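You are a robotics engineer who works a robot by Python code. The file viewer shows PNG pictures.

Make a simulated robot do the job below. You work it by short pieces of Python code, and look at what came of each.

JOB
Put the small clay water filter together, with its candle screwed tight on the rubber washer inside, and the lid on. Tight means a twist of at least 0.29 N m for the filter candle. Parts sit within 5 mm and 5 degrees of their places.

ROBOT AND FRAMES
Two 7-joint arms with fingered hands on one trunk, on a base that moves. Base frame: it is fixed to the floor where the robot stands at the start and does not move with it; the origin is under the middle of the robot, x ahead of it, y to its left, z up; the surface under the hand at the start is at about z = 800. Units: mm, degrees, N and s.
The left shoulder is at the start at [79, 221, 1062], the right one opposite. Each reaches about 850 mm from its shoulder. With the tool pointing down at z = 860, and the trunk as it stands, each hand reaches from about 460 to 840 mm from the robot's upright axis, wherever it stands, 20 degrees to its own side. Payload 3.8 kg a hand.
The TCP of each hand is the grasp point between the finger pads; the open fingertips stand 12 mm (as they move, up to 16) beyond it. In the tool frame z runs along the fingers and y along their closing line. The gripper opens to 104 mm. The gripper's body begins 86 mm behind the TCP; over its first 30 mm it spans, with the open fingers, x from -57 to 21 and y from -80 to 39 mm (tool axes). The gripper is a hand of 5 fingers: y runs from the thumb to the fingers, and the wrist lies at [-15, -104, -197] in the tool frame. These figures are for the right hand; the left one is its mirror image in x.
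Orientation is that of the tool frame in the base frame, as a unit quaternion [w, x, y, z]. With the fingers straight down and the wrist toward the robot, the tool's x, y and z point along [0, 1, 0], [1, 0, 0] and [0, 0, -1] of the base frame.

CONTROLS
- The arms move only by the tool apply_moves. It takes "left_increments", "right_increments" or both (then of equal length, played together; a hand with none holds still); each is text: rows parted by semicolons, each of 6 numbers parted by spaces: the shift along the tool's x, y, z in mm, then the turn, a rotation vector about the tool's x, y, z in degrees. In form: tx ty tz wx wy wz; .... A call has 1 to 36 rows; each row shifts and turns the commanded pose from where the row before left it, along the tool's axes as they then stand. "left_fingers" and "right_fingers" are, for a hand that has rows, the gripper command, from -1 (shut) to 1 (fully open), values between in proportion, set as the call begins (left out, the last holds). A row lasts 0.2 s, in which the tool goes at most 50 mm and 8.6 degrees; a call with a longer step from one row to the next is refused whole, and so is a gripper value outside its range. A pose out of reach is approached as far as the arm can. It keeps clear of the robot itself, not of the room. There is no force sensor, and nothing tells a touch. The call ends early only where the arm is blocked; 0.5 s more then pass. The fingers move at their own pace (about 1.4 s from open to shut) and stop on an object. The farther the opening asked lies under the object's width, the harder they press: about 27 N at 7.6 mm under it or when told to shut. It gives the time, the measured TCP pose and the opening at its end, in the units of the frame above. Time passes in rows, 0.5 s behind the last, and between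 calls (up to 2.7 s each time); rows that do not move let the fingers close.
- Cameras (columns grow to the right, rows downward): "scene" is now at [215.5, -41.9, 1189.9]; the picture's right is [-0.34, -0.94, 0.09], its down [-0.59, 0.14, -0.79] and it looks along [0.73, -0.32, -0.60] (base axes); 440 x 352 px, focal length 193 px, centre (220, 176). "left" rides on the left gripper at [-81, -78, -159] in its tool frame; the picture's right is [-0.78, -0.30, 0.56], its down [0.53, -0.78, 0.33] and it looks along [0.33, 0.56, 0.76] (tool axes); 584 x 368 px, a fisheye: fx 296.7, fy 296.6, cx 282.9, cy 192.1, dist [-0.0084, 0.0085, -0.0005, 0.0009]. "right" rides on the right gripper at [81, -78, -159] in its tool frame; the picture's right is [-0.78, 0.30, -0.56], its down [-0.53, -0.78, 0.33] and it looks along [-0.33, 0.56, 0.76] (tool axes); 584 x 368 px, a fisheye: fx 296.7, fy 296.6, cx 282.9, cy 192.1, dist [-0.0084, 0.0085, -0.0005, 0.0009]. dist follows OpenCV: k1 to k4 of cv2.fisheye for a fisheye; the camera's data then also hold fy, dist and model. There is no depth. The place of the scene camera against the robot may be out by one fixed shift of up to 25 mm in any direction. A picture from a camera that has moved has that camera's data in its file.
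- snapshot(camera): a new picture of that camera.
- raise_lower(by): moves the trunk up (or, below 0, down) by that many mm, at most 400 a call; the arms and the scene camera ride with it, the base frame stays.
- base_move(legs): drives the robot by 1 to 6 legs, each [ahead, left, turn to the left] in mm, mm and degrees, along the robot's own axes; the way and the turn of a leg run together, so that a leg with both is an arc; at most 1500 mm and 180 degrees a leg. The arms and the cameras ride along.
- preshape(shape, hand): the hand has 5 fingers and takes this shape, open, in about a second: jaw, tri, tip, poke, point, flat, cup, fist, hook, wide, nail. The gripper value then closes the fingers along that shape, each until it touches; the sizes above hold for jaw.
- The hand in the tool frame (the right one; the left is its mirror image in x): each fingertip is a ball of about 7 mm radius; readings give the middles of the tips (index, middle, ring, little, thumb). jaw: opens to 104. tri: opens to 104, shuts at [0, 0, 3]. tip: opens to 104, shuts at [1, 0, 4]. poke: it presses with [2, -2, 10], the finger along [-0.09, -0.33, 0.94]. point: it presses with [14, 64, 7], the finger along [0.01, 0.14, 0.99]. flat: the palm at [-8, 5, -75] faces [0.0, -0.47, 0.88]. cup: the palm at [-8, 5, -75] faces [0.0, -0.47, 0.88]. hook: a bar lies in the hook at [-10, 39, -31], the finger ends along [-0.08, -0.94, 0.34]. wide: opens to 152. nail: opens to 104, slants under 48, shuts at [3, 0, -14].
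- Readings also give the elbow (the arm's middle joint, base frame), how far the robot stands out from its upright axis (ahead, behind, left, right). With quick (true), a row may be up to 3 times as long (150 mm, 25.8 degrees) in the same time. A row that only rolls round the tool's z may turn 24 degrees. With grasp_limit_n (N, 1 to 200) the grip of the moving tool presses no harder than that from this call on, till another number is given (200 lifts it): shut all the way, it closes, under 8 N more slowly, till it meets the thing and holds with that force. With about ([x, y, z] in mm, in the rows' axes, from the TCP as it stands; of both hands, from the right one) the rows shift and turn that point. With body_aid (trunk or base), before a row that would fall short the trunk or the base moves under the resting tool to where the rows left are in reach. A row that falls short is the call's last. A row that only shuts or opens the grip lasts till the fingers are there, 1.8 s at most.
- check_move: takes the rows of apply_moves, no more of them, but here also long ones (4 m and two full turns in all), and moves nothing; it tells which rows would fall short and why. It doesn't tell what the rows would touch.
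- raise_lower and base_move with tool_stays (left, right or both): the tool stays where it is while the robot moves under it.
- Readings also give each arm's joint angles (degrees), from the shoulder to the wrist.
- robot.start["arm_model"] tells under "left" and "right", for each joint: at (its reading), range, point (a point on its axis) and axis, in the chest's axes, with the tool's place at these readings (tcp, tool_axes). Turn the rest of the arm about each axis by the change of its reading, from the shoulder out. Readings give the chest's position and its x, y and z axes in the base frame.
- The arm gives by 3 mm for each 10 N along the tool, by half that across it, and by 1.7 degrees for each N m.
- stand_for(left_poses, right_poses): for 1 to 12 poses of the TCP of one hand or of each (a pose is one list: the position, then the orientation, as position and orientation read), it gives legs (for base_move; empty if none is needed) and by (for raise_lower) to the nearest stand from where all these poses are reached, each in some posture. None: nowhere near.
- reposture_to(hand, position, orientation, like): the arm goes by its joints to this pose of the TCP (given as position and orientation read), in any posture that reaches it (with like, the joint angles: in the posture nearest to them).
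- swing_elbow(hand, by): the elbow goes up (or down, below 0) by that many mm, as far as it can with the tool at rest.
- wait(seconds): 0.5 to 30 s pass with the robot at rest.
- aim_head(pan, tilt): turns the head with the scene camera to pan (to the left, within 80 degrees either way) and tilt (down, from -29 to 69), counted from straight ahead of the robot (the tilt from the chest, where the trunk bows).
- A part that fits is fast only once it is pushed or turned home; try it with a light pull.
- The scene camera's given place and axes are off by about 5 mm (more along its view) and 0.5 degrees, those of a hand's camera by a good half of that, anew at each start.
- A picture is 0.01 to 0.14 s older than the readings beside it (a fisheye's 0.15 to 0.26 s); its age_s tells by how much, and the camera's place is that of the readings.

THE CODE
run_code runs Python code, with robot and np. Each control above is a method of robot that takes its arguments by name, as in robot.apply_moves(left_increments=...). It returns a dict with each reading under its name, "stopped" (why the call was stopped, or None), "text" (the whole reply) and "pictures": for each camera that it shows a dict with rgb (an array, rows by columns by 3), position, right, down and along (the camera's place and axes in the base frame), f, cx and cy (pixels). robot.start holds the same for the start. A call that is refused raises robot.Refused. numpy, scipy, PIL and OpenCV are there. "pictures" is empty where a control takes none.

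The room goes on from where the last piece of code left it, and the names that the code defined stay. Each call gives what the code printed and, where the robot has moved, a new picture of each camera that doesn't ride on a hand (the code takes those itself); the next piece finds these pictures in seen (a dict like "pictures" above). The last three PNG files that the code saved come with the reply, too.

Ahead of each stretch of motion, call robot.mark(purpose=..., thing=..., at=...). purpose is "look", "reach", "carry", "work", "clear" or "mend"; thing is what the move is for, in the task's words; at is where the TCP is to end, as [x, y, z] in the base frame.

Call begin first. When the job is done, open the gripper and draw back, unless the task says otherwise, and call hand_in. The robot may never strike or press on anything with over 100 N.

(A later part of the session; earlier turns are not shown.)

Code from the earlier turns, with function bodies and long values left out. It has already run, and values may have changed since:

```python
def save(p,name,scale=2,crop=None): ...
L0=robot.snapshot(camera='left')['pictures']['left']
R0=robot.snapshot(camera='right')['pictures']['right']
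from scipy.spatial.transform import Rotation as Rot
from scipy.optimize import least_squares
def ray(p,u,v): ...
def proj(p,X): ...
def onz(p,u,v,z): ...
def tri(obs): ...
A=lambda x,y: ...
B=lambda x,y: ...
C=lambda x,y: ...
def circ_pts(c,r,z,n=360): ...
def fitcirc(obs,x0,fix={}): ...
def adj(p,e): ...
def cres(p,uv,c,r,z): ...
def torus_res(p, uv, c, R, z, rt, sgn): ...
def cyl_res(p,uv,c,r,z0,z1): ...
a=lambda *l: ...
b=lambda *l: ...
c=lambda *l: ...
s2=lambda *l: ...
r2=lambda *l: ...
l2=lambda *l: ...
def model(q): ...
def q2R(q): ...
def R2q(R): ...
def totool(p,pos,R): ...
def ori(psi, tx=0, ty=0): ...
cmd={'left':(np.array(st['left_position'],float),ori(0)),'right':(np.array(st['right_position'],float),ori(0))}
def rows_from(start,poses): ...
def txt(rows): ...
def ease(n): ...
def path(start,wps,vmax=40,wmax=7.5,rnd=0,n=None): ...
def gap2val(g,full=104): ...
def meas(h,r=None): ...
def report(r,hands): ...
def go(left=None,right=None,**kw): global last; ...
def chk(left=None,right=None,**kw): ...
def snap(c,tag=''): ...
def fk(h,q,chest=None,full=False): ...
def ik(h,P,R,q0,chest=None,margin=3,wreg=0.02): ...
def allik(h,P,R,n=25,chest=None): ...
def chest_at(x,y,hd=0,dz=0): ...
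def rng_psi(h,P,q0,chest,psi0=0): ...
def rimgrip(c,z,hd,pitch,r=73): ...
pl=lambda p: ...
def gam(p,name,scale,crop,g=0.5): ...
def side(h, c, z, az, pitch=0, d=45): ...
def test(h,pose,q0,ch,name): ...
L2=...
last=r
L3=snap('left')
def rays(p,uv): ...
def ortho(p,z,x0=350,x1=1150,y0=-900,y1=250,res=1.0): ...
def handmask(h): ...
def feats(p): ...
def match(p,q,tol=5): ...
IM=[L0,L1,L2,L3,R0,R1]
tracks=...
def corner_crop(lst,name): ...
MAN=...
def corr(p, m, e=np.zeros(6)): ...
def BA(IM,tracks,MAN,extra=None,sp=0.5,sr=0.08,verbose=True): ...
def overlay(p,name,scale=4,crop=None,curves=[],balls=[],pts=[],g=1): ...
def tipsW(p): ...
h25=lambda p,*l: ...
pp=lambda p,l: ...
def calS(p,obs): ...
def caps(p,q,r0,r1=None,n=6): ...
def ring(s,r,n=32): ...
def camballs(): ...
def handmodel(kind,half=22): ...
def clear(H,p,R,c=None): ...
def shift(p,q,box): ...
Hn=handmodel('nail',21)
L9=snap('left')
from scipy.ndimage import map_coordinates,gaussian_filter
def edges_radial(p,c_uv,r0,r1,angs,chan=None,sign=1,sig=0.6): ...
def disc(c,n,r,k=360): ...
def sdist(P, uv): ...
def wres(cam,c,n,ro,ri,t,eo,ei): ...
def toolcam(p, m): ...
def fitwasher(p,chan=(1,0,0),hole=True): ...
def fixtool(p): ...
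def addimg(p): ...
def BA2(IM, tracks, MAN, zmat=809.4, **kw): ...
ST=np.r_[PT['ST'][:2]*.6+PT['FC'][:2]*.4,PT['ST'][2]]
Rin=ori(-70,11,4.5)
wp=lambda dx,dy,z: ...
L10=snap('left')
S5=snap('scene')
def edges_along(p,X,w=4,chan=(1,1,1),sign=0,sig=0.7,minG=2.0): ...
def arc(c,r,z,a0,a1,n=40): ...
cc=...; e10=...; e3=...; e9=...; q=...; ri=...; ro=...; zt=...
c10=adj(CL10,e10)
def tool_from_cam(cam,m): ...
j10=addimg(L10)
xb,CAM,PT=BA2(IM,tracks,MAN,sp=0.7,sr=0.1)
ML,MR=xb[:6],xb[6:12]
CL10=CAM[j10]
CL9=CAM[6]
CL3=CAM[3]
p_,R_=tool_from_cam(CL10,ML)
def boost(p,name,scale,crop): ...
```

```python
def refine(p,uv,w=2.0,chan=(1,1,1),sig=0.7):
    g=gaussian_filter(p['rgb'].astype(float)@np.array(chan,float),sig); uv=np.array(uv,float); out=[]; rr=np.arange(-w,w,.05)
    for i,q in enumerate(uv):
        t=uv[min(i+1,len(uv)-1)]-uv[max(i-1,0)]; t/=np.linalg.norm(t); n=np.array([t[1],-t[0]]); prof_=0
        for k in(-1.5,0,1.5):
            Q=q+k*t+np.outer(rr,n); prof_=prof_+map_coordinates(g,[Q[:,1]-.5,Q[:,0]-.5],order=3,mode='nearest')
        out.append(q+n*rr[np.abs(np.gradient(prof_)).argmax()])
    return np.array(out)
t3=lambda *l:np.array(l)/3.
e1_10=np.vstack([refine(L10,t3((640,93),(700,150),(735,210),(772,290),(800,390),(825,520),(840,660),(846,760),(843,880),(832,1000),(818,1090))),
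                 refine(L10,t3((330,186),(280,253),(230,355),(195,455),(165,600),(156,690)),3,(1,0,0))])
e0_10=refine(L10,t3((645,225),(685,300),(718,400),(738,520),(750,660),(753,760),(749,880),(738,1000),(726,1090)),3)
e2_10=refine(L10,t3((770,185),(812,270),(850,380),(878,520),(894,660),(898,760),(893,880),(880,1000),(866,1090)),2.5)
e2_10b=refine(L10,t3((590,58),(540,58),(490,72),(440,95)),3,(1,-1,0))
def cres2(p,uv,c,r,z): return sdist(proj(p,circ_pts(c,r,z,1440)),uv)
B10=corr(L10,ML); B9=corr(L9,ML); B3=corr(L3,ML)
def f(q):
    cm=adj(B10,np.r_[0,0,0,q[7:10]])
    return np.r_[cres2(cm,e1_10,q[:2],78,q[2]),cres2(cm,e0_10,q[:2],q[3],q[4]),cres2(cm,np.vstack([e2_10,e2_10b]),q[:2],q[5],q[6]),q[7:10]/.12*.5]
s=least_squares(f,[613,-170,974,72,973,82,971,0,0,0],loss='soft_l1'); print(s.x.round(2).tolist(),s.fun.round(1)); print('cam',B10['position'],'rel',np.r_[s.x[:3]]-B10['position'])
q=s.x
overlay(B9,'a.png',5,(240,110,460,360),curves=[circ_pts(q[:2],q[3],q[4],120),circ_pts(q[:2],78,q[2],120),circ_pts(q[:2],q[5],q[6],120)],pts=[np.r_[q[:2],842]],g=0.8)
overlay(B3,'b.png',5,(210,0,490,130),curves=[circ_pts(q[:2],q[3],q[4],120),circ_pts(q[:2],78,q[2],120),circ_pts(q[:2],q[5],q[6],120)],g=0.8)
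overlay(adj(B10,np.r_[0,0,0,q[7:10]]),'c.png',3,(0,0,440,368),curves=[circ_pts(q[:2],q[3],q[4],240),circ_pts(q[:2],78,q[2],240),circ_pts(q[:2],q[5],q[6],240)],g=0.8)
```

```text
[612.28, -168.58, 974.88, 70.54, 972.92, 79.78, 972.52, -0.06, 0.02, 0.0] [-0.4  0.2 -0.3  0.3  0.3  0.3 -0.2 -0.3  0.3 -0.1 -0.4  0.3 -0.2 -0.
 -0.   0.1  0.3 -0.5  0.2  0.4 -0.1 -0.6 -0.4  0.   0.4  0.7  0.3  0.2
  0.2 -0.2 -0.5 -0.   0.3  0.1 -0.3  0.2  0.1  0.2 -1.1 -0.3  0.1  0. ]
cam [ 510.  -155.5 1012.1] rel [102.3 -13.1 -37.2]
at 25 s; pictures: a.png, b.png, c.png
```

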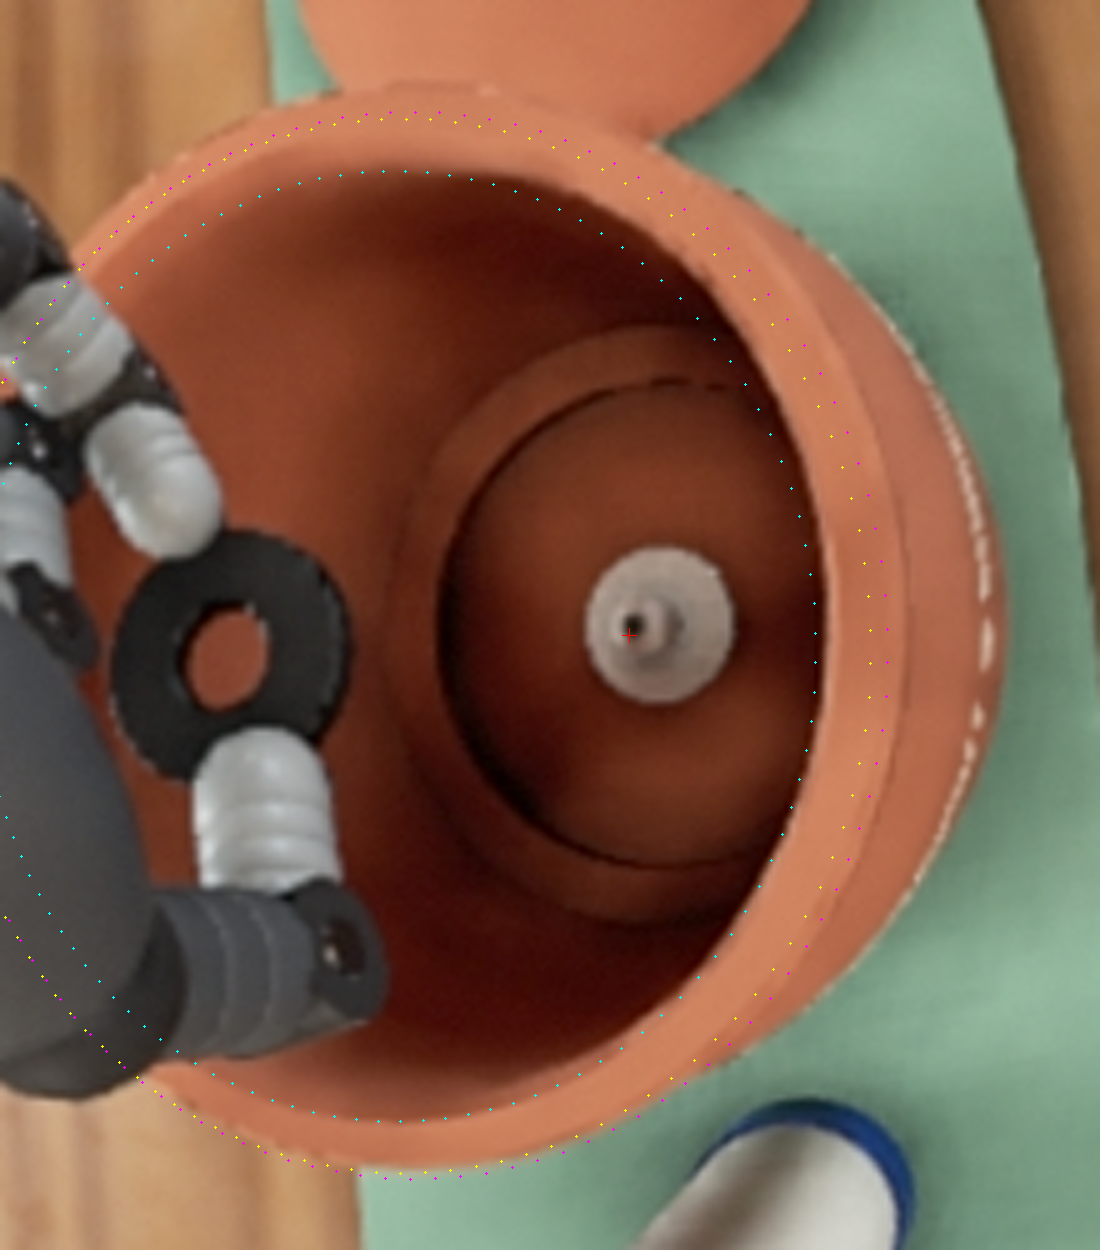

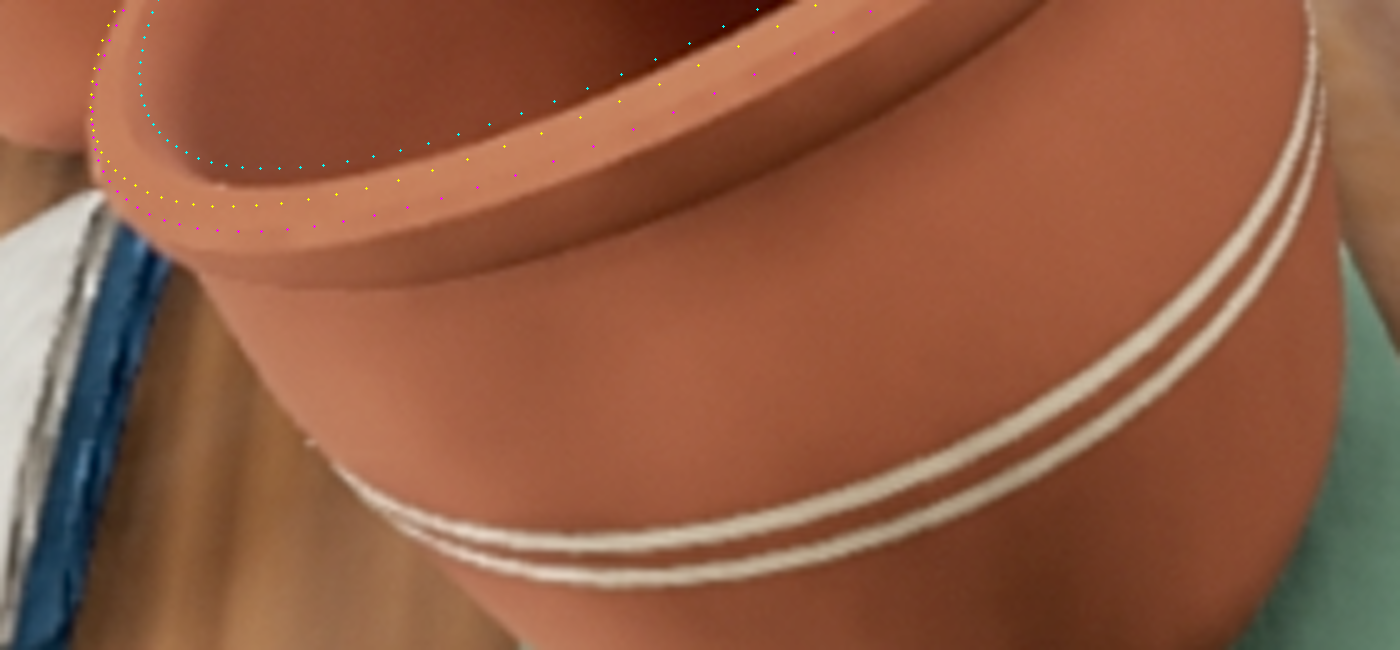

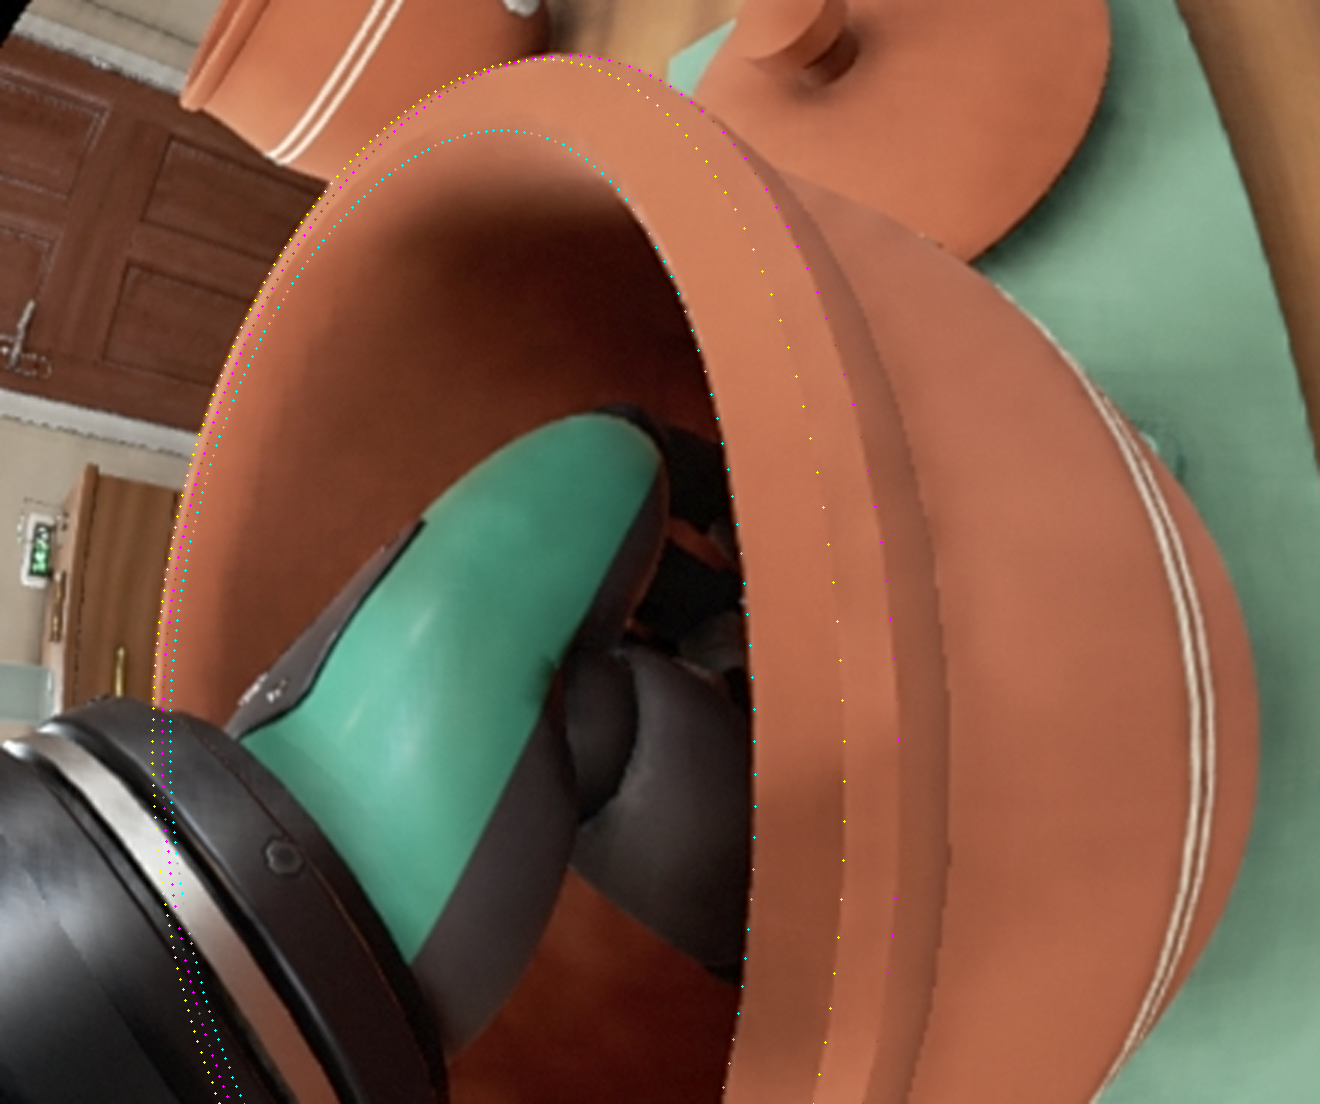

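```python
t5=lambda *l:np.array(l)/5.+[240,110]
e0_9=refine(L9,t5((640,222),(720,300),(775,390),(812,490),(828,600),(822,720),(795,830),(745,920),(670,1010)),2.5)
e2_9a=refine(L9,t5((120,205),(180,160),(250,118),(330,92)),2.5,(1,-2,0)); e2_9b=refine(L9,t5((390,1169),(450,1168),(510,1158),(570,1138)),2.5,(1,-1,0)); e2_9c=refine(L9,t5((200,1117),(260,1145),(320,1162)),2.5,(1,-2,0))
t3b=lambda *l:np.array(l)/5.+[210,0]
e0_3=refine(L3,t3b((260,185),(350,174),(450,148),(550,112),(650,72),(750,24)),2); e2_3=refine(L3,t3b((230,252),(330,245),(430,224),(530,193),(630,157),(730,113),(830,62)),2)
def f(q):
    cm=adj(B10,q[8:14]); c9=adj(B9,q[14:20]); c3=adj(B3,q[20:26]); cc=q[:2]
    return np.r_[np.r_[cres2(cm,e1_10,cc,q[7],q[2]),cres2(cm,e0_10,cc,q[3],q[4]),cres2(cm,np.vstack([e2_10,e2_10b]),cc,q[5],q[6]),
      cres2(c9,e0_9,cc,q[3],q[4]),cres2(c9,np.vstack([e2_9a,e2_9b,e2_9c]),cc,q[5],q[6]),cres2(c3,e0_3,cc,q[3],q[4]),cres2(c3,e2_3,cc,q[5],q[6])]/0.5,
      (proj(c9,[cc[0],cc[1],q[26]])[0]-[366.8,235.1])/0.2,(q[26]-842)/1.3,q[8:26]/np.tile([.8,.8,.8,.1,.1,.1],3)]
s=least_squares(f,np.r_[613,-170,974,72,973,81,971,79,np.zeros(18),842]); q=s.x; print(q.round(2).tolist()); print(s.fun.round(1))
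RIM=q[:8].copy(); c10=adj(B10,q[8:14]); p_,R_=tool_from_cam(c10,ML); print('tool',p_,np.degrees(Rot.from_matrix(R_@Rin.T).as_rotvec()).round(2).tolist())
for wt_ in ([-0.3,-1.4,-8.3],[-1,-2.2,-9.7],[0.3,-0.7,-7]): print('washer - stud',p_+R_@np.array(wt_)-np.r_[q[:2],q[26]])
prof=np.array([(0,823),(56,823),(56,831),(66,831),(73,850),(78,885),(75,930),(71.5,962),(71.5,974.5),(80,974.5),(82,968),(79,961),(86,890),(81,850),(62,809)],float)
poly=np.vstack([prof,[(0,809)]]).astype(np.float32).reshape(-1,1,2)
ST=np.r_[q[:2],q[26]]; wt=np.array([-0.3,-1.4,-8.3])
for tx,ty in ((11,4.5),(12,4),(13,4)):
    R=ori(-70,tx,ty)
    for dz in (0,-3,-6): print(tx,ty,dz,clear(Hn,ST+[0,0,dz]-R@wt,R))
```

```text
[613.42, -169.88, 974.37, 72.25, 972.67, 81.47, 971.86, 79.68, -1.11, -0.92, 0.39, -0.0, 0.02, -0.03, 0.99, 1.88, -0.08, -0.11, -0.11, 0.06, 0.12, -0.95, 0.56, -0.02, 0.0, 0.0, 839.71]
[-0.8  0.4 -0.5  0.7  0.6  0.7 -0.4 -0.7  0.7 -0.1 -0.8  0.4 -0.5 -0.1
 -0.   0.2  0.7 -1.5  0.2  1.   0.  -0.8 -0.3  0.4  1.2  1.5  0.6  0.3
  0.1 -0.8 -1.4 -0.4  0.3  0.  -0.7  0.7  0.6  0.7 -1.8 -0.4  0.7  0.5
  0.6  0.5 -0.3 -0.5 -1.5 -1.7  0.9 -2.4  2.   1.6  0.1  0.1  0.3  0.3
  0.3 -1.8  0.6  0.2 -0.6 -0.6 -0.9 -1.1 -1.1  0.1  0.3  0.5  0.6  0.7
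  1.   1.2 -1.  -2.1 -1.8 -1.4 -1.2  0.5 -0.   0.2 -0.3  1.2  2.3 -0.1
 -1.1 -1.1  0.6  0.1 -1.2  0.7 -0.2  0.   0. ]
tool [ 612.8 -171.   844.8] [0.15, -0.04, -0.1]
washer - stud [-1.4 -1.7 13.4]
washer - stud [-2.4 -1.5 14.9]
washer - stud [-0.6 -1.8 12.1]
11 4.5 0 {'flange': 6, 'cam': 23, 'palm': 11, 'curl': 11, 'index': 8, 'thumb': 16}
11 4.5 -3 {'flange': 5, 'cam': 20, 'palm': 11, 'curl': 11, 'index': 7, 'thumb': 13}
11 4.5 -6 {'flange': 2, 'cam': 17, 'palm': 11, 'curl': 11, 'index': 4, 'thumb': 10}
12 4 0 {'flange': 8, 'cam': 25, 'palm': 9, 'curl': 9, 'index': 8, 'thumb': 16}
12 4 -3 {'flange': 7, 'cam': 22, 'palm': 10, 'curl': 10, 'index': 7, 'thumb': 13}
12 4 -6 {'flange': 5, 'cam': 19, 'palm': 10, 'curl': 10, 'index': 4, 'thumb': 10}
13 4 0 {'flange': 10, 'cam': 25, 'palm': 9, 'curl': 9, 'index': 7, 'thumb': 17}
13 4 -3 {'flange': 10, 'cam': 23, 'palm': 9, 'curl': 9, 'index': 7, 'thumb': 14}
13 4 -6 {'flange': 8, 'cam': 20, 'palm': 9, 'curl': 9, 'index': 4, 'thumb': 11}
at 25 s; pictures: none, as the robot has not moved
```

```python
def rimloc(p,name=None,e0=np.zeros(3),arcs=None,sr=0.1):
    B=corr(p,ML if p['cam']=='left' else MR); cc=RIM[:2]; e=np.r_[e0,0,0,0]
    az=np.degrees(np.arctan2(*(B['position'][:2]-cc)[::-1]))%360
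    arcs=arcs or [(RIM[3],RIM[4],az-14,az+45,(1,1,1),2),(RIM[7],RIM[2],az+112,az+178,(1,0,0),1.5),(RIM[5],RIM[6],az-10,az+35,(1,1,1),1.2),(RIM[5],RIM[6],az+65,az+85,(1,-1,0),1.0)]
    for w in (9,4,2):
        cm=adj(B,e); E=[edges_along(cm,arc(cc,r_,z_,a0,a1,22),w if k<2 else min(w,4),ch,minG=g) if (k<2 or w<9) else [] for k,(r_,z_,a0,a1,ch,g) in enumerate(arcs)]
        f=lambda e:np.r_[np.concatenate([cres2(adj(B,e),Ek,cc,ar[0],ar[1]) for Ek,ar in zip(E,arcs) if len(Ek)])/0.5,e[:3]/3,e[3:]/sr*3]
        s=least_squares(f,e,loss='soft_l1'); e=s.x
    cm=adj(B,e); p_,R_=tool_from_cam(cm,ML if p['cam']=='left' else MR); print('rimloc e',e.round(2).tolist(),'med',np.median(np.abs(s.fun)).round(2),[len(k) for k in E],'tool',p_)
    if name: overlay(cm,name,2.5,None,curves=[circ_pts(cc,RIM[3],RIM[4],160),circ_pts(cc,RIM[7],RIM[2],160),circ_pts(cc,RIM[5],RIM[6],160)],g=0.8)
    return cm,p_,R_
cm,p_,R_=rimloc(L10); print(p_+R_@wt-ST)
r=go(left=path(cmd['left'],[(cmd['left'][0]+[1.4,1.6,-7],Rin)],vmax=4))
L11=snap('left'); cm,p_,R_=rimloc(L11,'a.png'); print('washer-stud',p_+R_@wt-ST)
```

```text
rimloc e [-1.19, -0.96, 0.46, -0.0, 0.02, -0.0] med 0.32 [19, 20, 20, 4] tool [ 612.7 -171.   844.8]
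[-1.5 -1.7 13.5]
t 25.7 stopped None chest [96.7, -243.5, 1072.0] base [53.5, -237.7, -8.5]
left [ 615.6 -167.9  838.1] err [ 0.7 -0.1  1.2] rot err(base) [0.09, 0.03, -0.2] gap 26.0 
  tips [[-2.1, 20.4, -13.7], [9.3, -1.7, -57.5], [25.7, -5.3, -63.2], [36.2, -6.0, -69.5], [-1.3, -22.1, -14.8]] 
  q [84.1, 51.3, -67.2, 103.1, 81.4, -73.3, -14.7] elbow [392.7, 147.4, 1004.5]
rimloc e [-2.68, -2.27, 0.18, -0.04, -0.17, -0.0] med 0.54 [18, 20, 20, 1] tool [ 613.5 -169.5  838.3]
washer-stud [-0.8 -0.2  6.9]
at 26 s; pictures: scene, a.png
```

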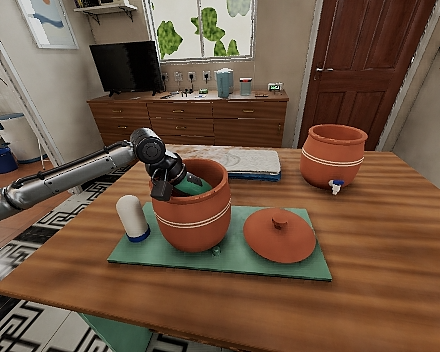

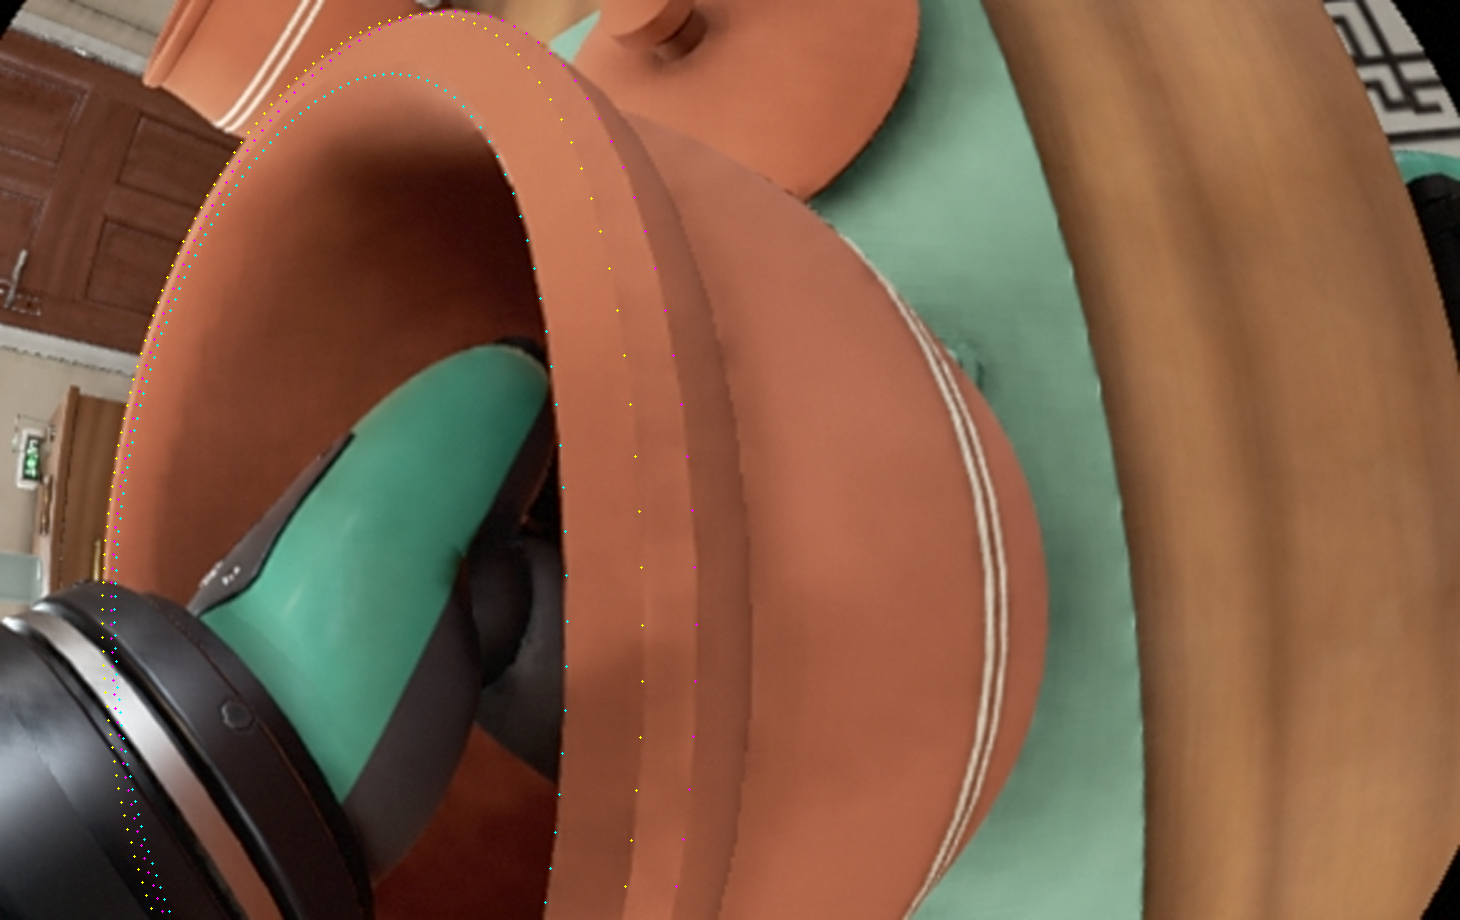

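```python
p1=cmd['left'][0]+[0.7,0.2,0]
r=go(left=[(p1+[0,0,-dz],Rin) for dz in (2.5,5.5,8,9.8)])
L12=snap('left'); cm,p_,R_=rimloc(L12,'a.png',e0=np.array([-1.5,-1.5,0.3])); print('washer-stud',p_+R_@wt-ST)
print('pot shift in picture vs mat/lid: see scene'); S6=snap('scene'); print(shift(S5,S6,(165,215,228,252)))
```

```text
t 26.8 stopped None chest [96.4, -243.7, 1072.1] base [53.5, -237.7, -8.5]
left [ 616.3 -168.   827.7] err [ 0.7 -0.4  0.6] rot err(base) [0.2, 0.05, -0.2] gap 26.1 
  tips [[-2.1, 20.4, -13.7], [9.3, -1.7, -57.5], [25.7, -5.3, -63.2], [36.2, -6.0, -69.5], [-1.3, -22.1, -14.8]] 
  q [83.1, 51.3, -67.5, 102.9, 80.7, -72.3, -15.0] elbow [391.9, 149.7, 998.8]
rimloc e [-0.2, -1.04, -0.38, -0.04, -0.44, -0.0] med 0.76 [19, 20, 15, 4] tool [ 616.8 -169.2  828.6]
washer-stud [ 2.5  0.2 -2.8]
pot shift in picture vs mat/lid: see scene
([-0.06, -0.08], 0.983)
at 27 s; pictures: scene, a.png
```

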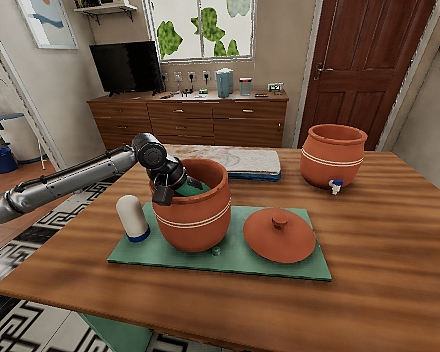

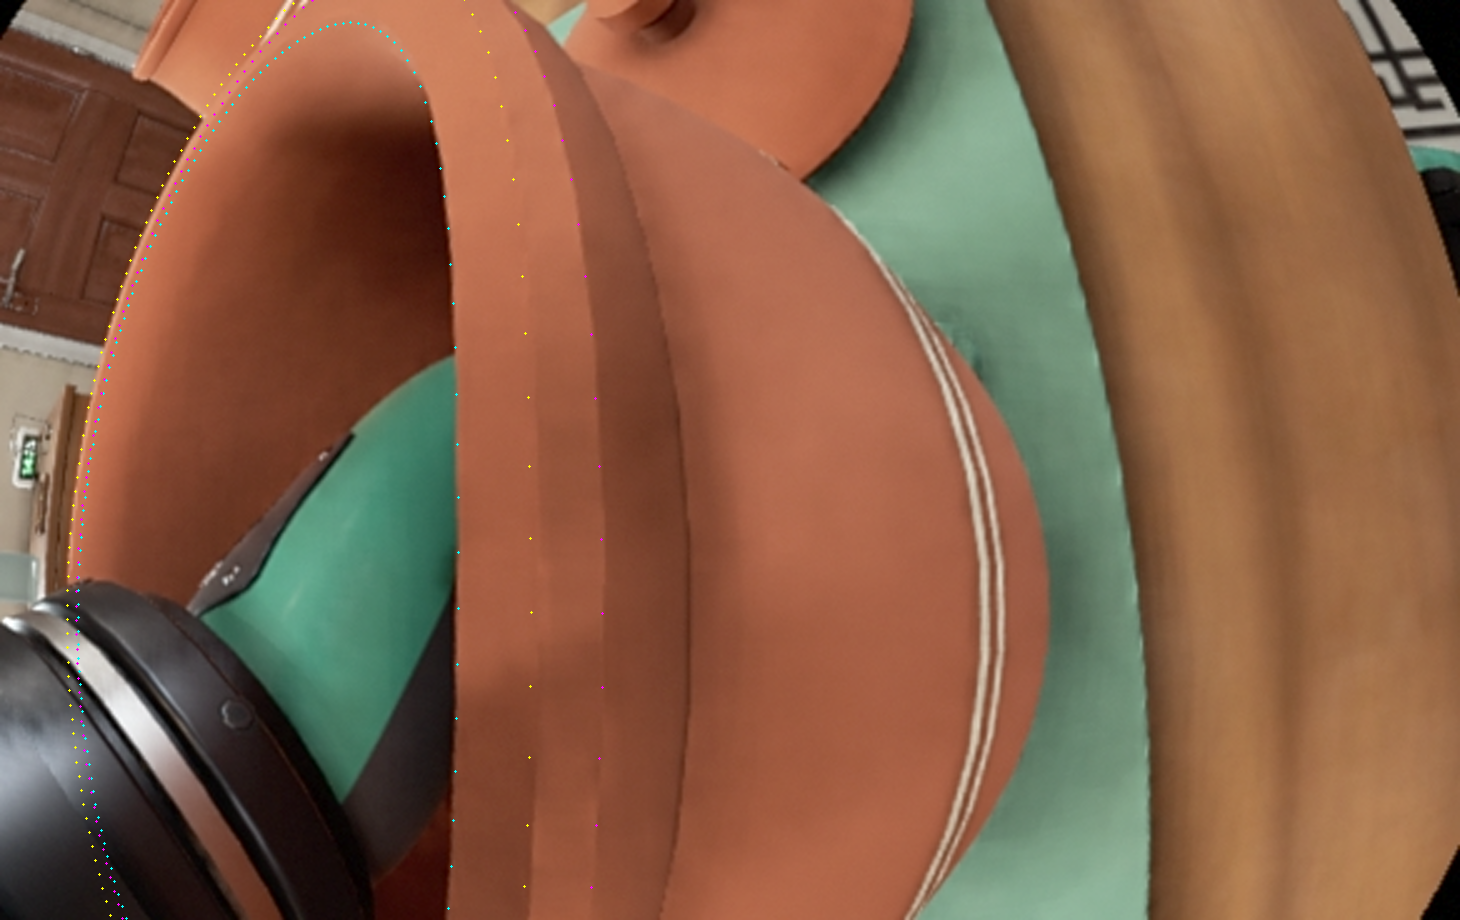

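```python
robot.mark(purpose='clear',thing='rubber washer',at=[612,-165,990])
r=go(left=[cmd['left']]*3,left_fingers=gap2val(35))
wp=lambda dx,dy,z:(np.array([ST[0]+dx,ST[1]+dy,z])-Rin@wt,Rin)
Ho=handmodel('nail',25.5)
pth=path(cmd['left'],[wp(1,2,852),wp(-4,7,885),wp(-1,8,950),wp(0,8,1000)],vmax=20,rnd=0.8)
print([min(clear(Ho,p,R).values()) for p,R in pth])
r=go(left=pth)
L13=snap('left'); gam(L13,'a.png',2.5,None,0.8); gam(L13,'b.png',16,(335,195,405,265),0.7)
```

```text
t 28.5 stopped None chest [96.7, -243.5, 1072.1] base [53.5, -237.7, -8.5]
left [ 616.8 -167.4  828.4] err [1.2 0.2 1.3] rot err(base) [0.09, 0.03, -0.2] gap 35.1 
  tips [[-2.1, 25.4, -14.1], [8.9, -4.0, -46.8], [25.2, -5.6, -57.4], [36.3, -8.2, -62.0], [-1.6, -25.8, -15.1]] 
  q [83.1, 51.3, -67.5, 102.9, 80.6, -72.3, -15.0] elbow [391.0, 149.1, 998.9]
[4, 9, 11, 12, 12, 11, 9, 9, 19, 29, 34]
t 31.1 stopped None chest [96.2, -243.4, 1072.1] base [53.5, -237.7, -8.5]
left [ 614.1 -162.3  991.8] err [-0.1 -0.9  0.2] rot err(base) [0.09, 0.02, -0.09] gap 35.1 
  tips [[-2.1, 24.9, -12.6], [8.9, -4.0, -46.8], [24.8, -6.9, -55.9], [36.3, -8.2, -62.0], [-1.6, -25.8, -15.1]] 
  q [99.5, 47.3, -60.5, 97.6, 91.7, -90.2, -13.1] elbow [412.5, 131.6, 1061.2]
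at 31 s; pictures: scene, a.png, b.png
```

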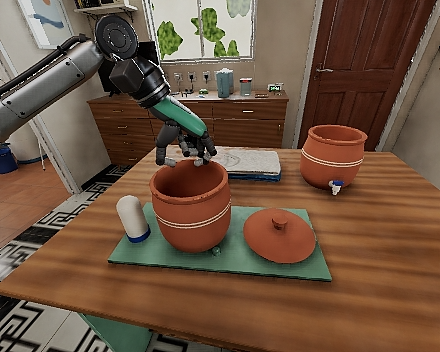

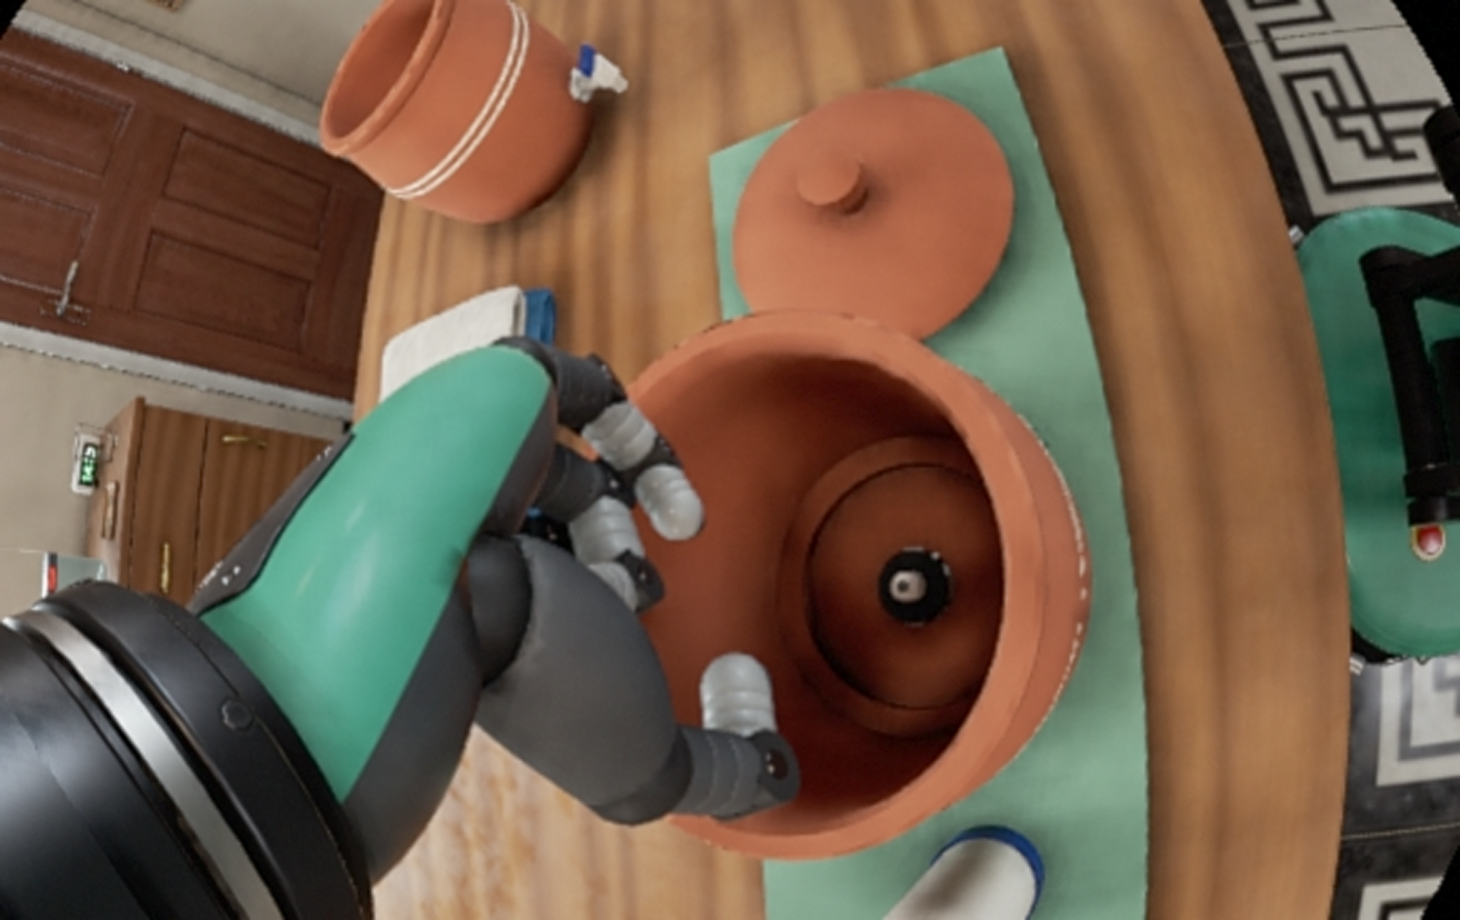

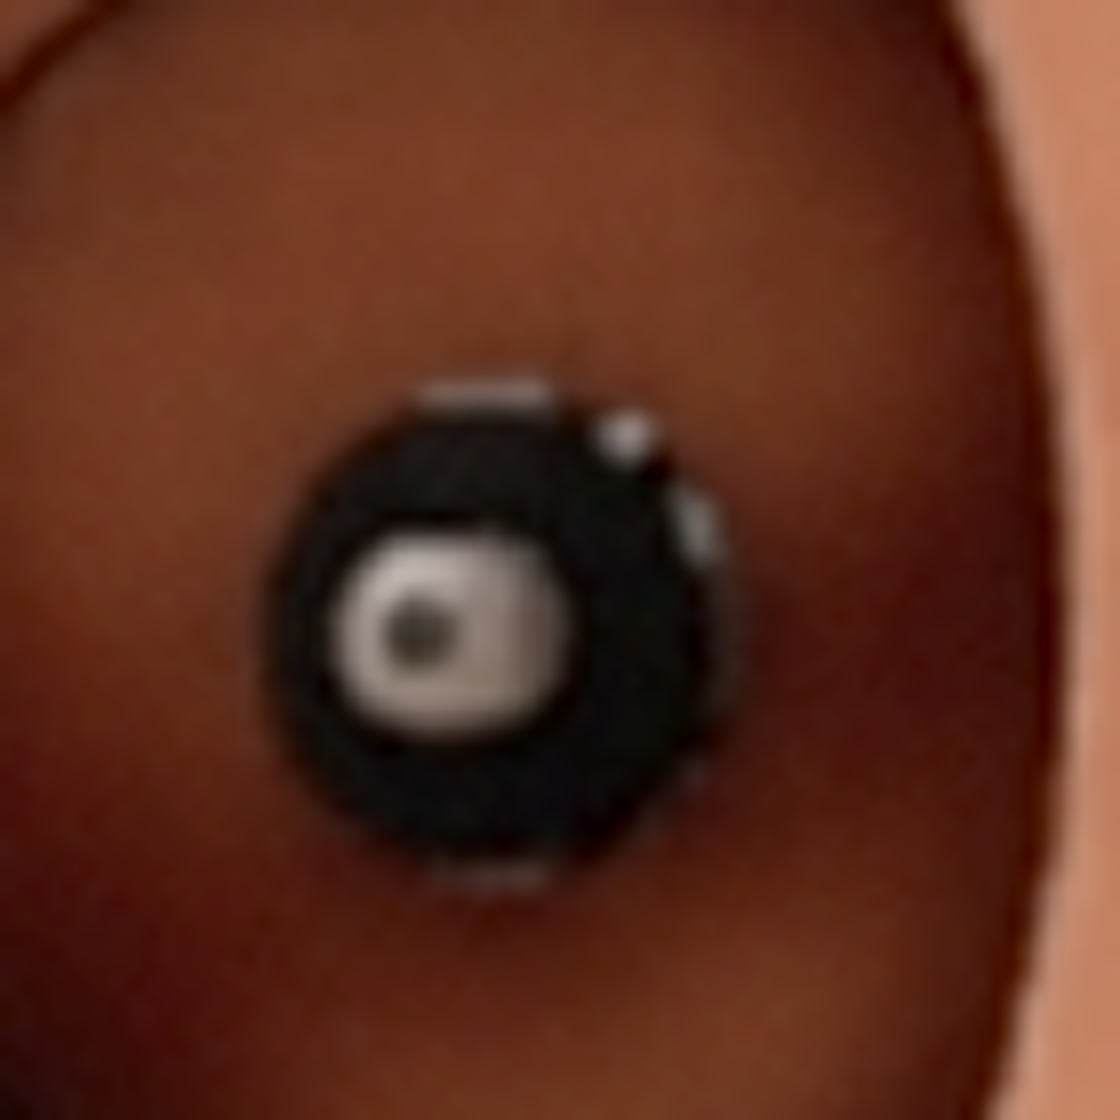

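```python
def rev_res(p,uv,c,R,z0,z1,rc):
    # ray distance to a cylinder of radius R from z0 to z1 with a top edge rounded by rc
    out=[]
    for u,v in uv:
        d=ray(p,u,v); t0=(np.r_[c,(z0+z1)/2]-p['position'])@d; t=np.linspace(t0-80,t0+80,641); X=p['position']+np.outer(t,d)
        a_=np.hypot(X[:,0]-c[0],X[:,1]-c[1])-(R-rc); b_=X[:,2]-(z1-rc)
        sd=np.hypot(np.maximum(a_,0),np.maximum(b_,0))+np.minimum(np.maximum(a_,b_),0)-rc; sd=np.maximum(sd,z0-X[:,2]); i=sd.argmin(); out.append(sd[i]*p['f']/t[i])
    return np.array(out)
cw={}
cw[3]=refine(L3,np.array([(1040,612),(1000,565),(981,510),(983,460),(1005,412),(1050,378),(1100,366),(1150,381),(1190,420),(1212,475),(1211,530)])/2.5,2.5,(1,-.3,.3))
cw[2]=refine(L2,np.array([(1075,660),(1059,620),(1063,585),(1085,555),(1125,541),(1165,556),(1184,585),(1187,615)])/2.5,2.5,(1,-.3,.3))
cw[0]=refine(L0,l2((500,1012),(400,965),(340,880),(322,790),(335,700),(380,620),(460,567),(540,550),(620,562),(680,595)),2,(0,0,1))
cw[4]=refine(R0,b((264,380),(263,300),(264,220),(275,178),(310,140),(365,123),(415,140),(440,175),(444,220),(438,300),(430,370)),2,(0,0,1))
def f(q): return np.concatenate([rev_res(CAM[i],cw[i],q[:2],q[2],822,q[3],q[4]) for i in cw])
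s=least_squares(f,[600,-27,26,928,20],loss='soft_l1',diff_step=1e-4); print(s.x.round(2),s.fun.round(1)); CD=s.x
overlay(CAM[3],'a.png',7,(380,135,500,280),curves=[circ_pts(CD,27.5,809.4,60),circ_pts(CD,27.5,821,60),circ_pts(CD,CD[2],CD[3]-CD[4],60)])
overlay(CAM[4],'b.png',12,(50,20,110,105),curves=[circ_pts(CD,27.5,809.4,60),circ_pts(CD,27.5,821,60),circ_pts(CD,CD[2],CD[3]-CD[4],60)],pts=[np.r_[CD[:2],CD[3]]])
overlay(CAM[6],'c.png',10,(345,320,435,368),curves=[circ_pts(CD,27.5,809.4,60),circ_pts(CD,27.5,821,60)])
```

```text
[600.  -24.   25.1 933.8  30.8] [ 0.2  0.3 -0.4  0.1  0.3 -0.3  0.1  0.3 -0.2  0.  -0.   0.1 -0.3 -0.5
 -0.3 -0.3  0.2  0.5  0.4  0.1  0.   0.  -0.1  0.1  0.1  0.1 -0.1  0.1
  0.  -0.5 -0.6 -0.6 -0.3 -0.5 -0.1  0.6  1.2  0.9 -0.6 -0.9]
at 31 s; pictures: a.png, b.png, c.png
```

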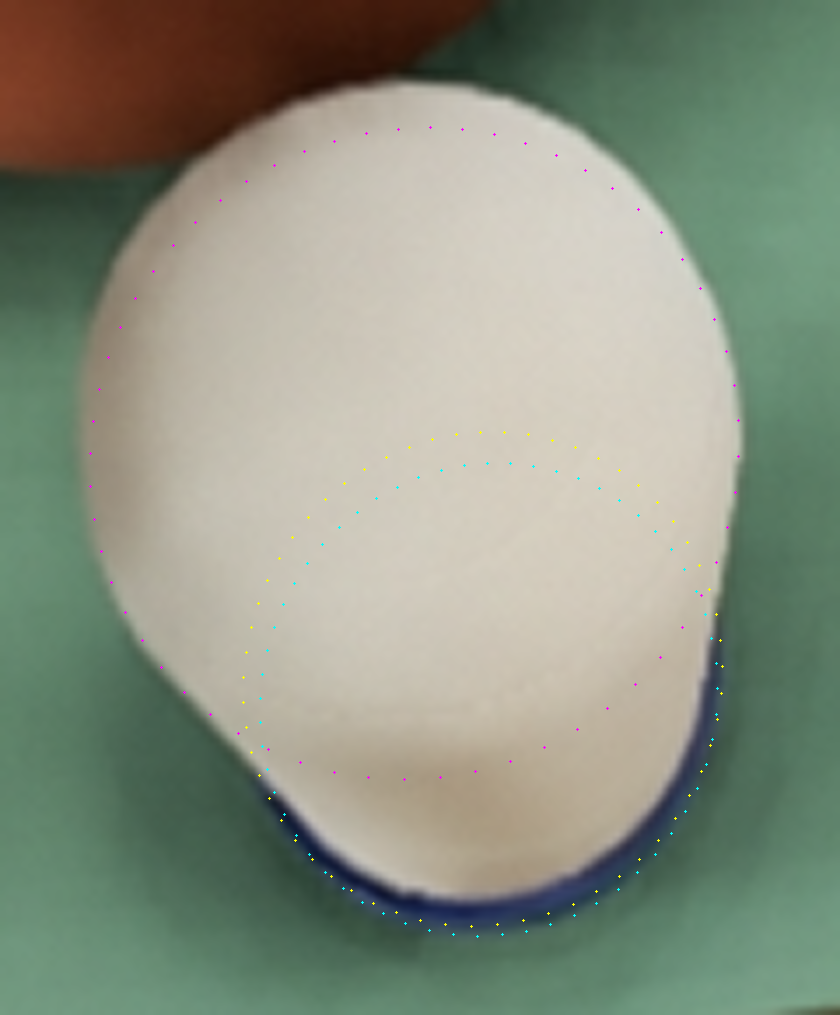

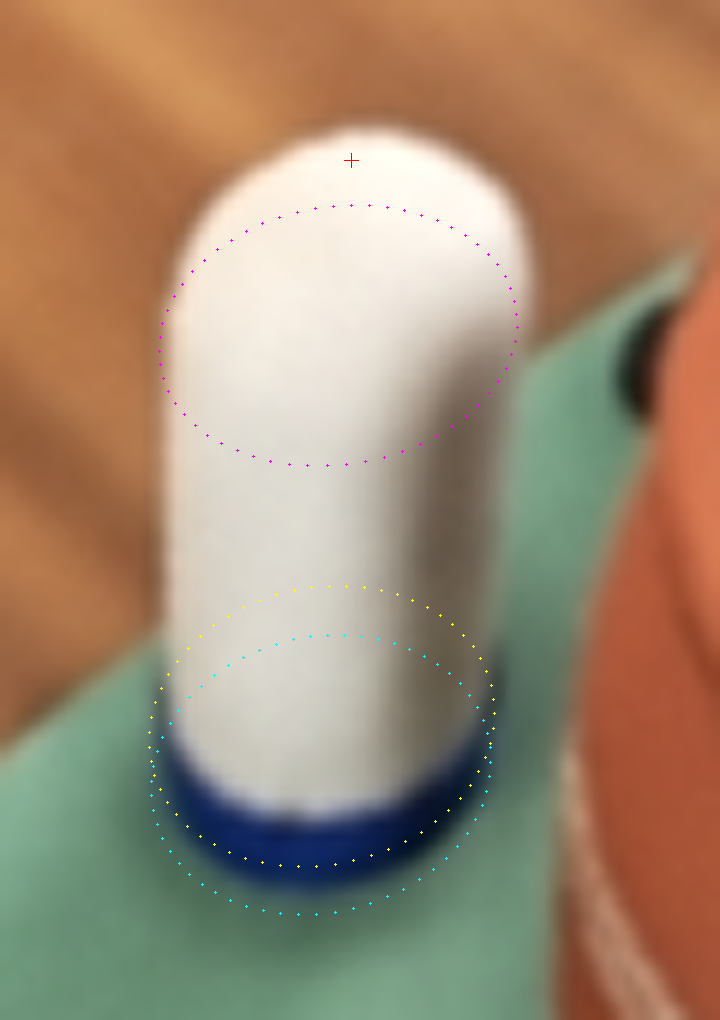

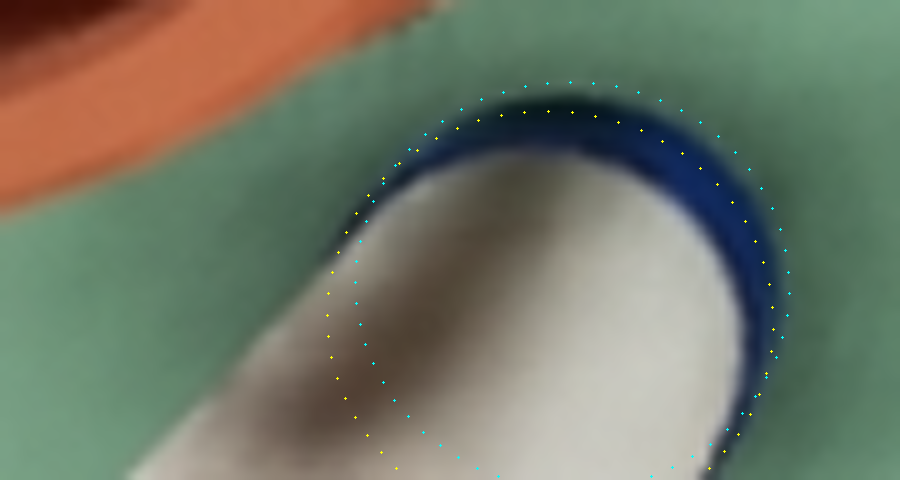

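```python
CDc=np.array([600,-24.,0]); AX=np.array([613.4,-169.9,0])
pre=[(np.array([606,-100,1010.]),ori(-25,5,2)),(CDc+[0,0,960],ori(20)),(CDc+[0,0,893],ori(20)),(CDc+[0,0,1075],ori(45))]
for ps in (110,90):
    r=chk(left=pre+[(AX+[0,0,1075],ori(ps)),(AX+[0,0,915],ori(ps))]+[(AX+[0,0,912],ori(a_)) for a_ in range(ps-15,-225,-15)])
def holdpose(al,tx=-48,r=77.5,z=974):
    R=ori(al,tx,0); a_=np.radians(al); tip=np.array([14,64,7.])-7*np.array([.01,.14,.99])
    c_=np.array([AX[0]-r*np.cos(a_),AX[1]-r*np.sin(a_),z+7]); return c_-R@tip,R
for al in (55,70,85):
    hp=holdpose(al); pth=path(cmd['right'],[(hp[0]+[-10,-25,30],hp[1]),hp]); print(al,hp[0],len(pth)); chk(right=pth)
    q=np.array(last['right_joint angles'])
    for p_,R_ in pth: q,e=ik('right',p_,R_,q)
    print('  ',q.round(),e,[x.round().tolist() for x in fk('right',q,full=True)[2][3:6]])
```

```text
left hand would fall short: row 5 (row 5: joint 3, 6 at its end (1 is at the shoulder); short by 4.0 mm and 2.0 degrees; another posture of the arm reaches the last pose; with body_aid the robot looks for a place from which the rows are in reach)
left fingertips at the last pose, as now bent (base frame): [[596.0, -152.0, 925.0], [611.0, -179.0, 959.0], [603.0, -193.0, 968.0], [597.0, -202.0, 974.0], [635.0, -185.0, 927.0]]
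every row is in reach
left fingertips at the last pose, as now bent (base frame): [[593.0, -155.0, 925.0], [613.0, -180.0, 959.0], [608.0, -195.0, 968.0], [603.0, -205.0, 974.0], [637.0, -181.0, 927.0]]
55 [ 556.1 -276.   934.2] 14
every row is in reach
right fingertips at the last pose, as now bent (base frame): [[575.0, -240.0, 977.0], [589.0, -248.0, 977.0], [602.0, -260.0, 979.0], [605.0, -282.0, 990.0], [534.0, -308.0, 890.0]]
   [ 53.  48. -48. 123.  76. -22. -13.] 0.0011350513720167477 [[219.0, -689.0, 911.0], [306.0, -626.0, 927.0], [444.0, -462.0, 989.0]]
70 [ 585.5 -287.2  934.2] 16
every row is in reach
right fingertips at the last pose, as now bent (base frame): [[594.0, -247.0, 977.0], [610.0, -252.0, 977.0], [625.0, -260.0, 979.0], [634.0, -280.0, 991.0], [572.0, -323.0, 890.0]]
   [ 53.  35. -37. 103. 111. -45. -52.] 0.00026202927063822054 [[252.0, -645.0, 884.0], [352.0, -608.0, 906.0], [526.0, -496.0, 989.0]]
85 [ 616.8 -290.4  934.2] 17
every row is in reach
right fingertips at the last pose, as now bent (base frame): [[615.0, -250.0, 977.0], [632.0, -250.0, 977.0], [648.0, -254.0, 979.0], [662.0, -271.0, 991.0], [613.0, -329.0, 890.0]]
   [ 62.  22. -34.  78. 118. -69. -66.] 0.0003633490692752411 [[308.0, -593.0, 897.0], [415.0, -577.0, 912.0], [613.0, -507.0, 989.0]]
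at 31 s; pictures: scene
```

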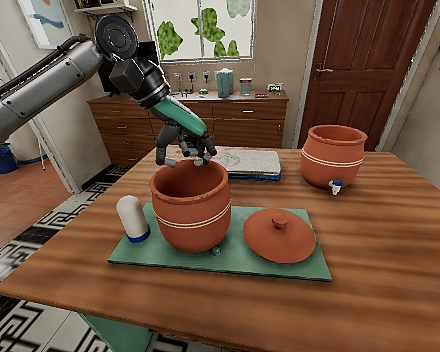

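```python
robot.mark(purpose='reach',thing='filter candle',at=[600,-24,893])
last=robot.preshape(shape='tri',hand='left'); print(last['left_fingertips'])
last=robot.preshape(shape='point',hand='right'); print(last['right_fingertips'])
cmd['right']=meas('right')
hp=holdpose(65); PSI_C=20; Rc=ori(PSI_C); gc=np.array([1.5,0,3.])
pl_=path(cmd['left'],[(np.array([608,-120,1012.]),ori(-45,7,3)),(np.array([601,-36,1003.]),ori(-2,1,0)),(CDc+[0,0,950]-Rc@gc,Rc)],vmax=30,wmax=7,rnd=1.0)
pr_=path(cmd['right'],[(hp[0]+[-8,-17,22],hp[1])],vmax=36,wmax=7)
n=max(len(pl_),len(pr_)); print(len(pl_),len(pr_))
pl_=path(cmd['left'],[(np.array([608,-120,1012.]),ori(-45,7,3)),(np.array([601,-36,1003.]),ori(-2,1,0)),(CDc+[0,0,950]-Rc@gc,Rc)],vmax=30,wmax=7,rnd=1.0,n=n)
pr_=path(cmd['right'],[(hp[0]+[-8,-17,22],hp[1])],vmax=36,wmax=7,n=n)
print([np.round(p).tolist() for p,R in pl_]); print([np.round(p).tolist() for p,R in pr_])
r=chk(left=pl_,right=pr_)
```

```text
[[-7.2, 54.0, 3.5], [9.2, 52.8, 4.2], [24.8, -6.9, -55.9], [36.3, -8.2, -62.0], [-1.1, -58.1, 2.3]]
[[13.6, 66.1, -0.5], [-10.3, -8.0, -51.8], [-25.0, -11.1, -58.3], [-37.9, -9.8, -59.8], [18.1, 33.2, -26.8]]
15 15
[[614.0, -158.0, 994.0], [613.0, -150.0, 997.0], [611.0, -139.0, 1003.0], [609.0, -127.0, 1008.0], [608.0, -115.0, 1011.0], [606.0, -101.0, 1010.0], [605.0, -88.0, 1009.0], [604.0, -74.0, 1007.0], [603.0, -61.0, 1006.0], [602.0, -48.0, 1004.0], [601.0, -38.0, 998.0], [601.0, -32.0, 985.0], [601.0, -29.0, 969.0], [601.0, -27.0, 958.0], [601.0, -25.0, 953.0]]
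[[412.0, -643.0, 1103.0], [420.0, -625.0, 1095.0], [433.0, -598.0, 1084.0], [445.0, -571.0, 1072.0], [457.0, -544.0, 1061.0], [469.0, -517.0, 1049.0], [482.0, -490.0, 1037.0], [494.0, -463.0, 1026.0], [506.0, -436.0, 1014.0], [518.0, -409.0, 1003.0], [531.0, -382.0, 991.0], [543.0, -355.0, 979.0], [555.0, -328.0, 968.0], [563.0, -310.0, 960.0], [567.0, -301.0, 956.0]]
every row is in reach
left fingertips at the last pose, as now bent (base frame): [[656.0, -14.0, 949.0], [654.0, 3.0, 949.0], [586.0, -4.0, 1009.0], [581.0, 6.0, 1015.0], [546.0, -45.0, 952.0]]
right fingertips at the last pose, as now bent (base frame): [[572.0, -259.0, 1003.0], [556.0, -349.0, 990.0], [567.0, -362.0, 992.0], [577.0, -369.0, 994.0], [551.0, -294.0, 997.0]]
at 35 s; pictures: scene
```

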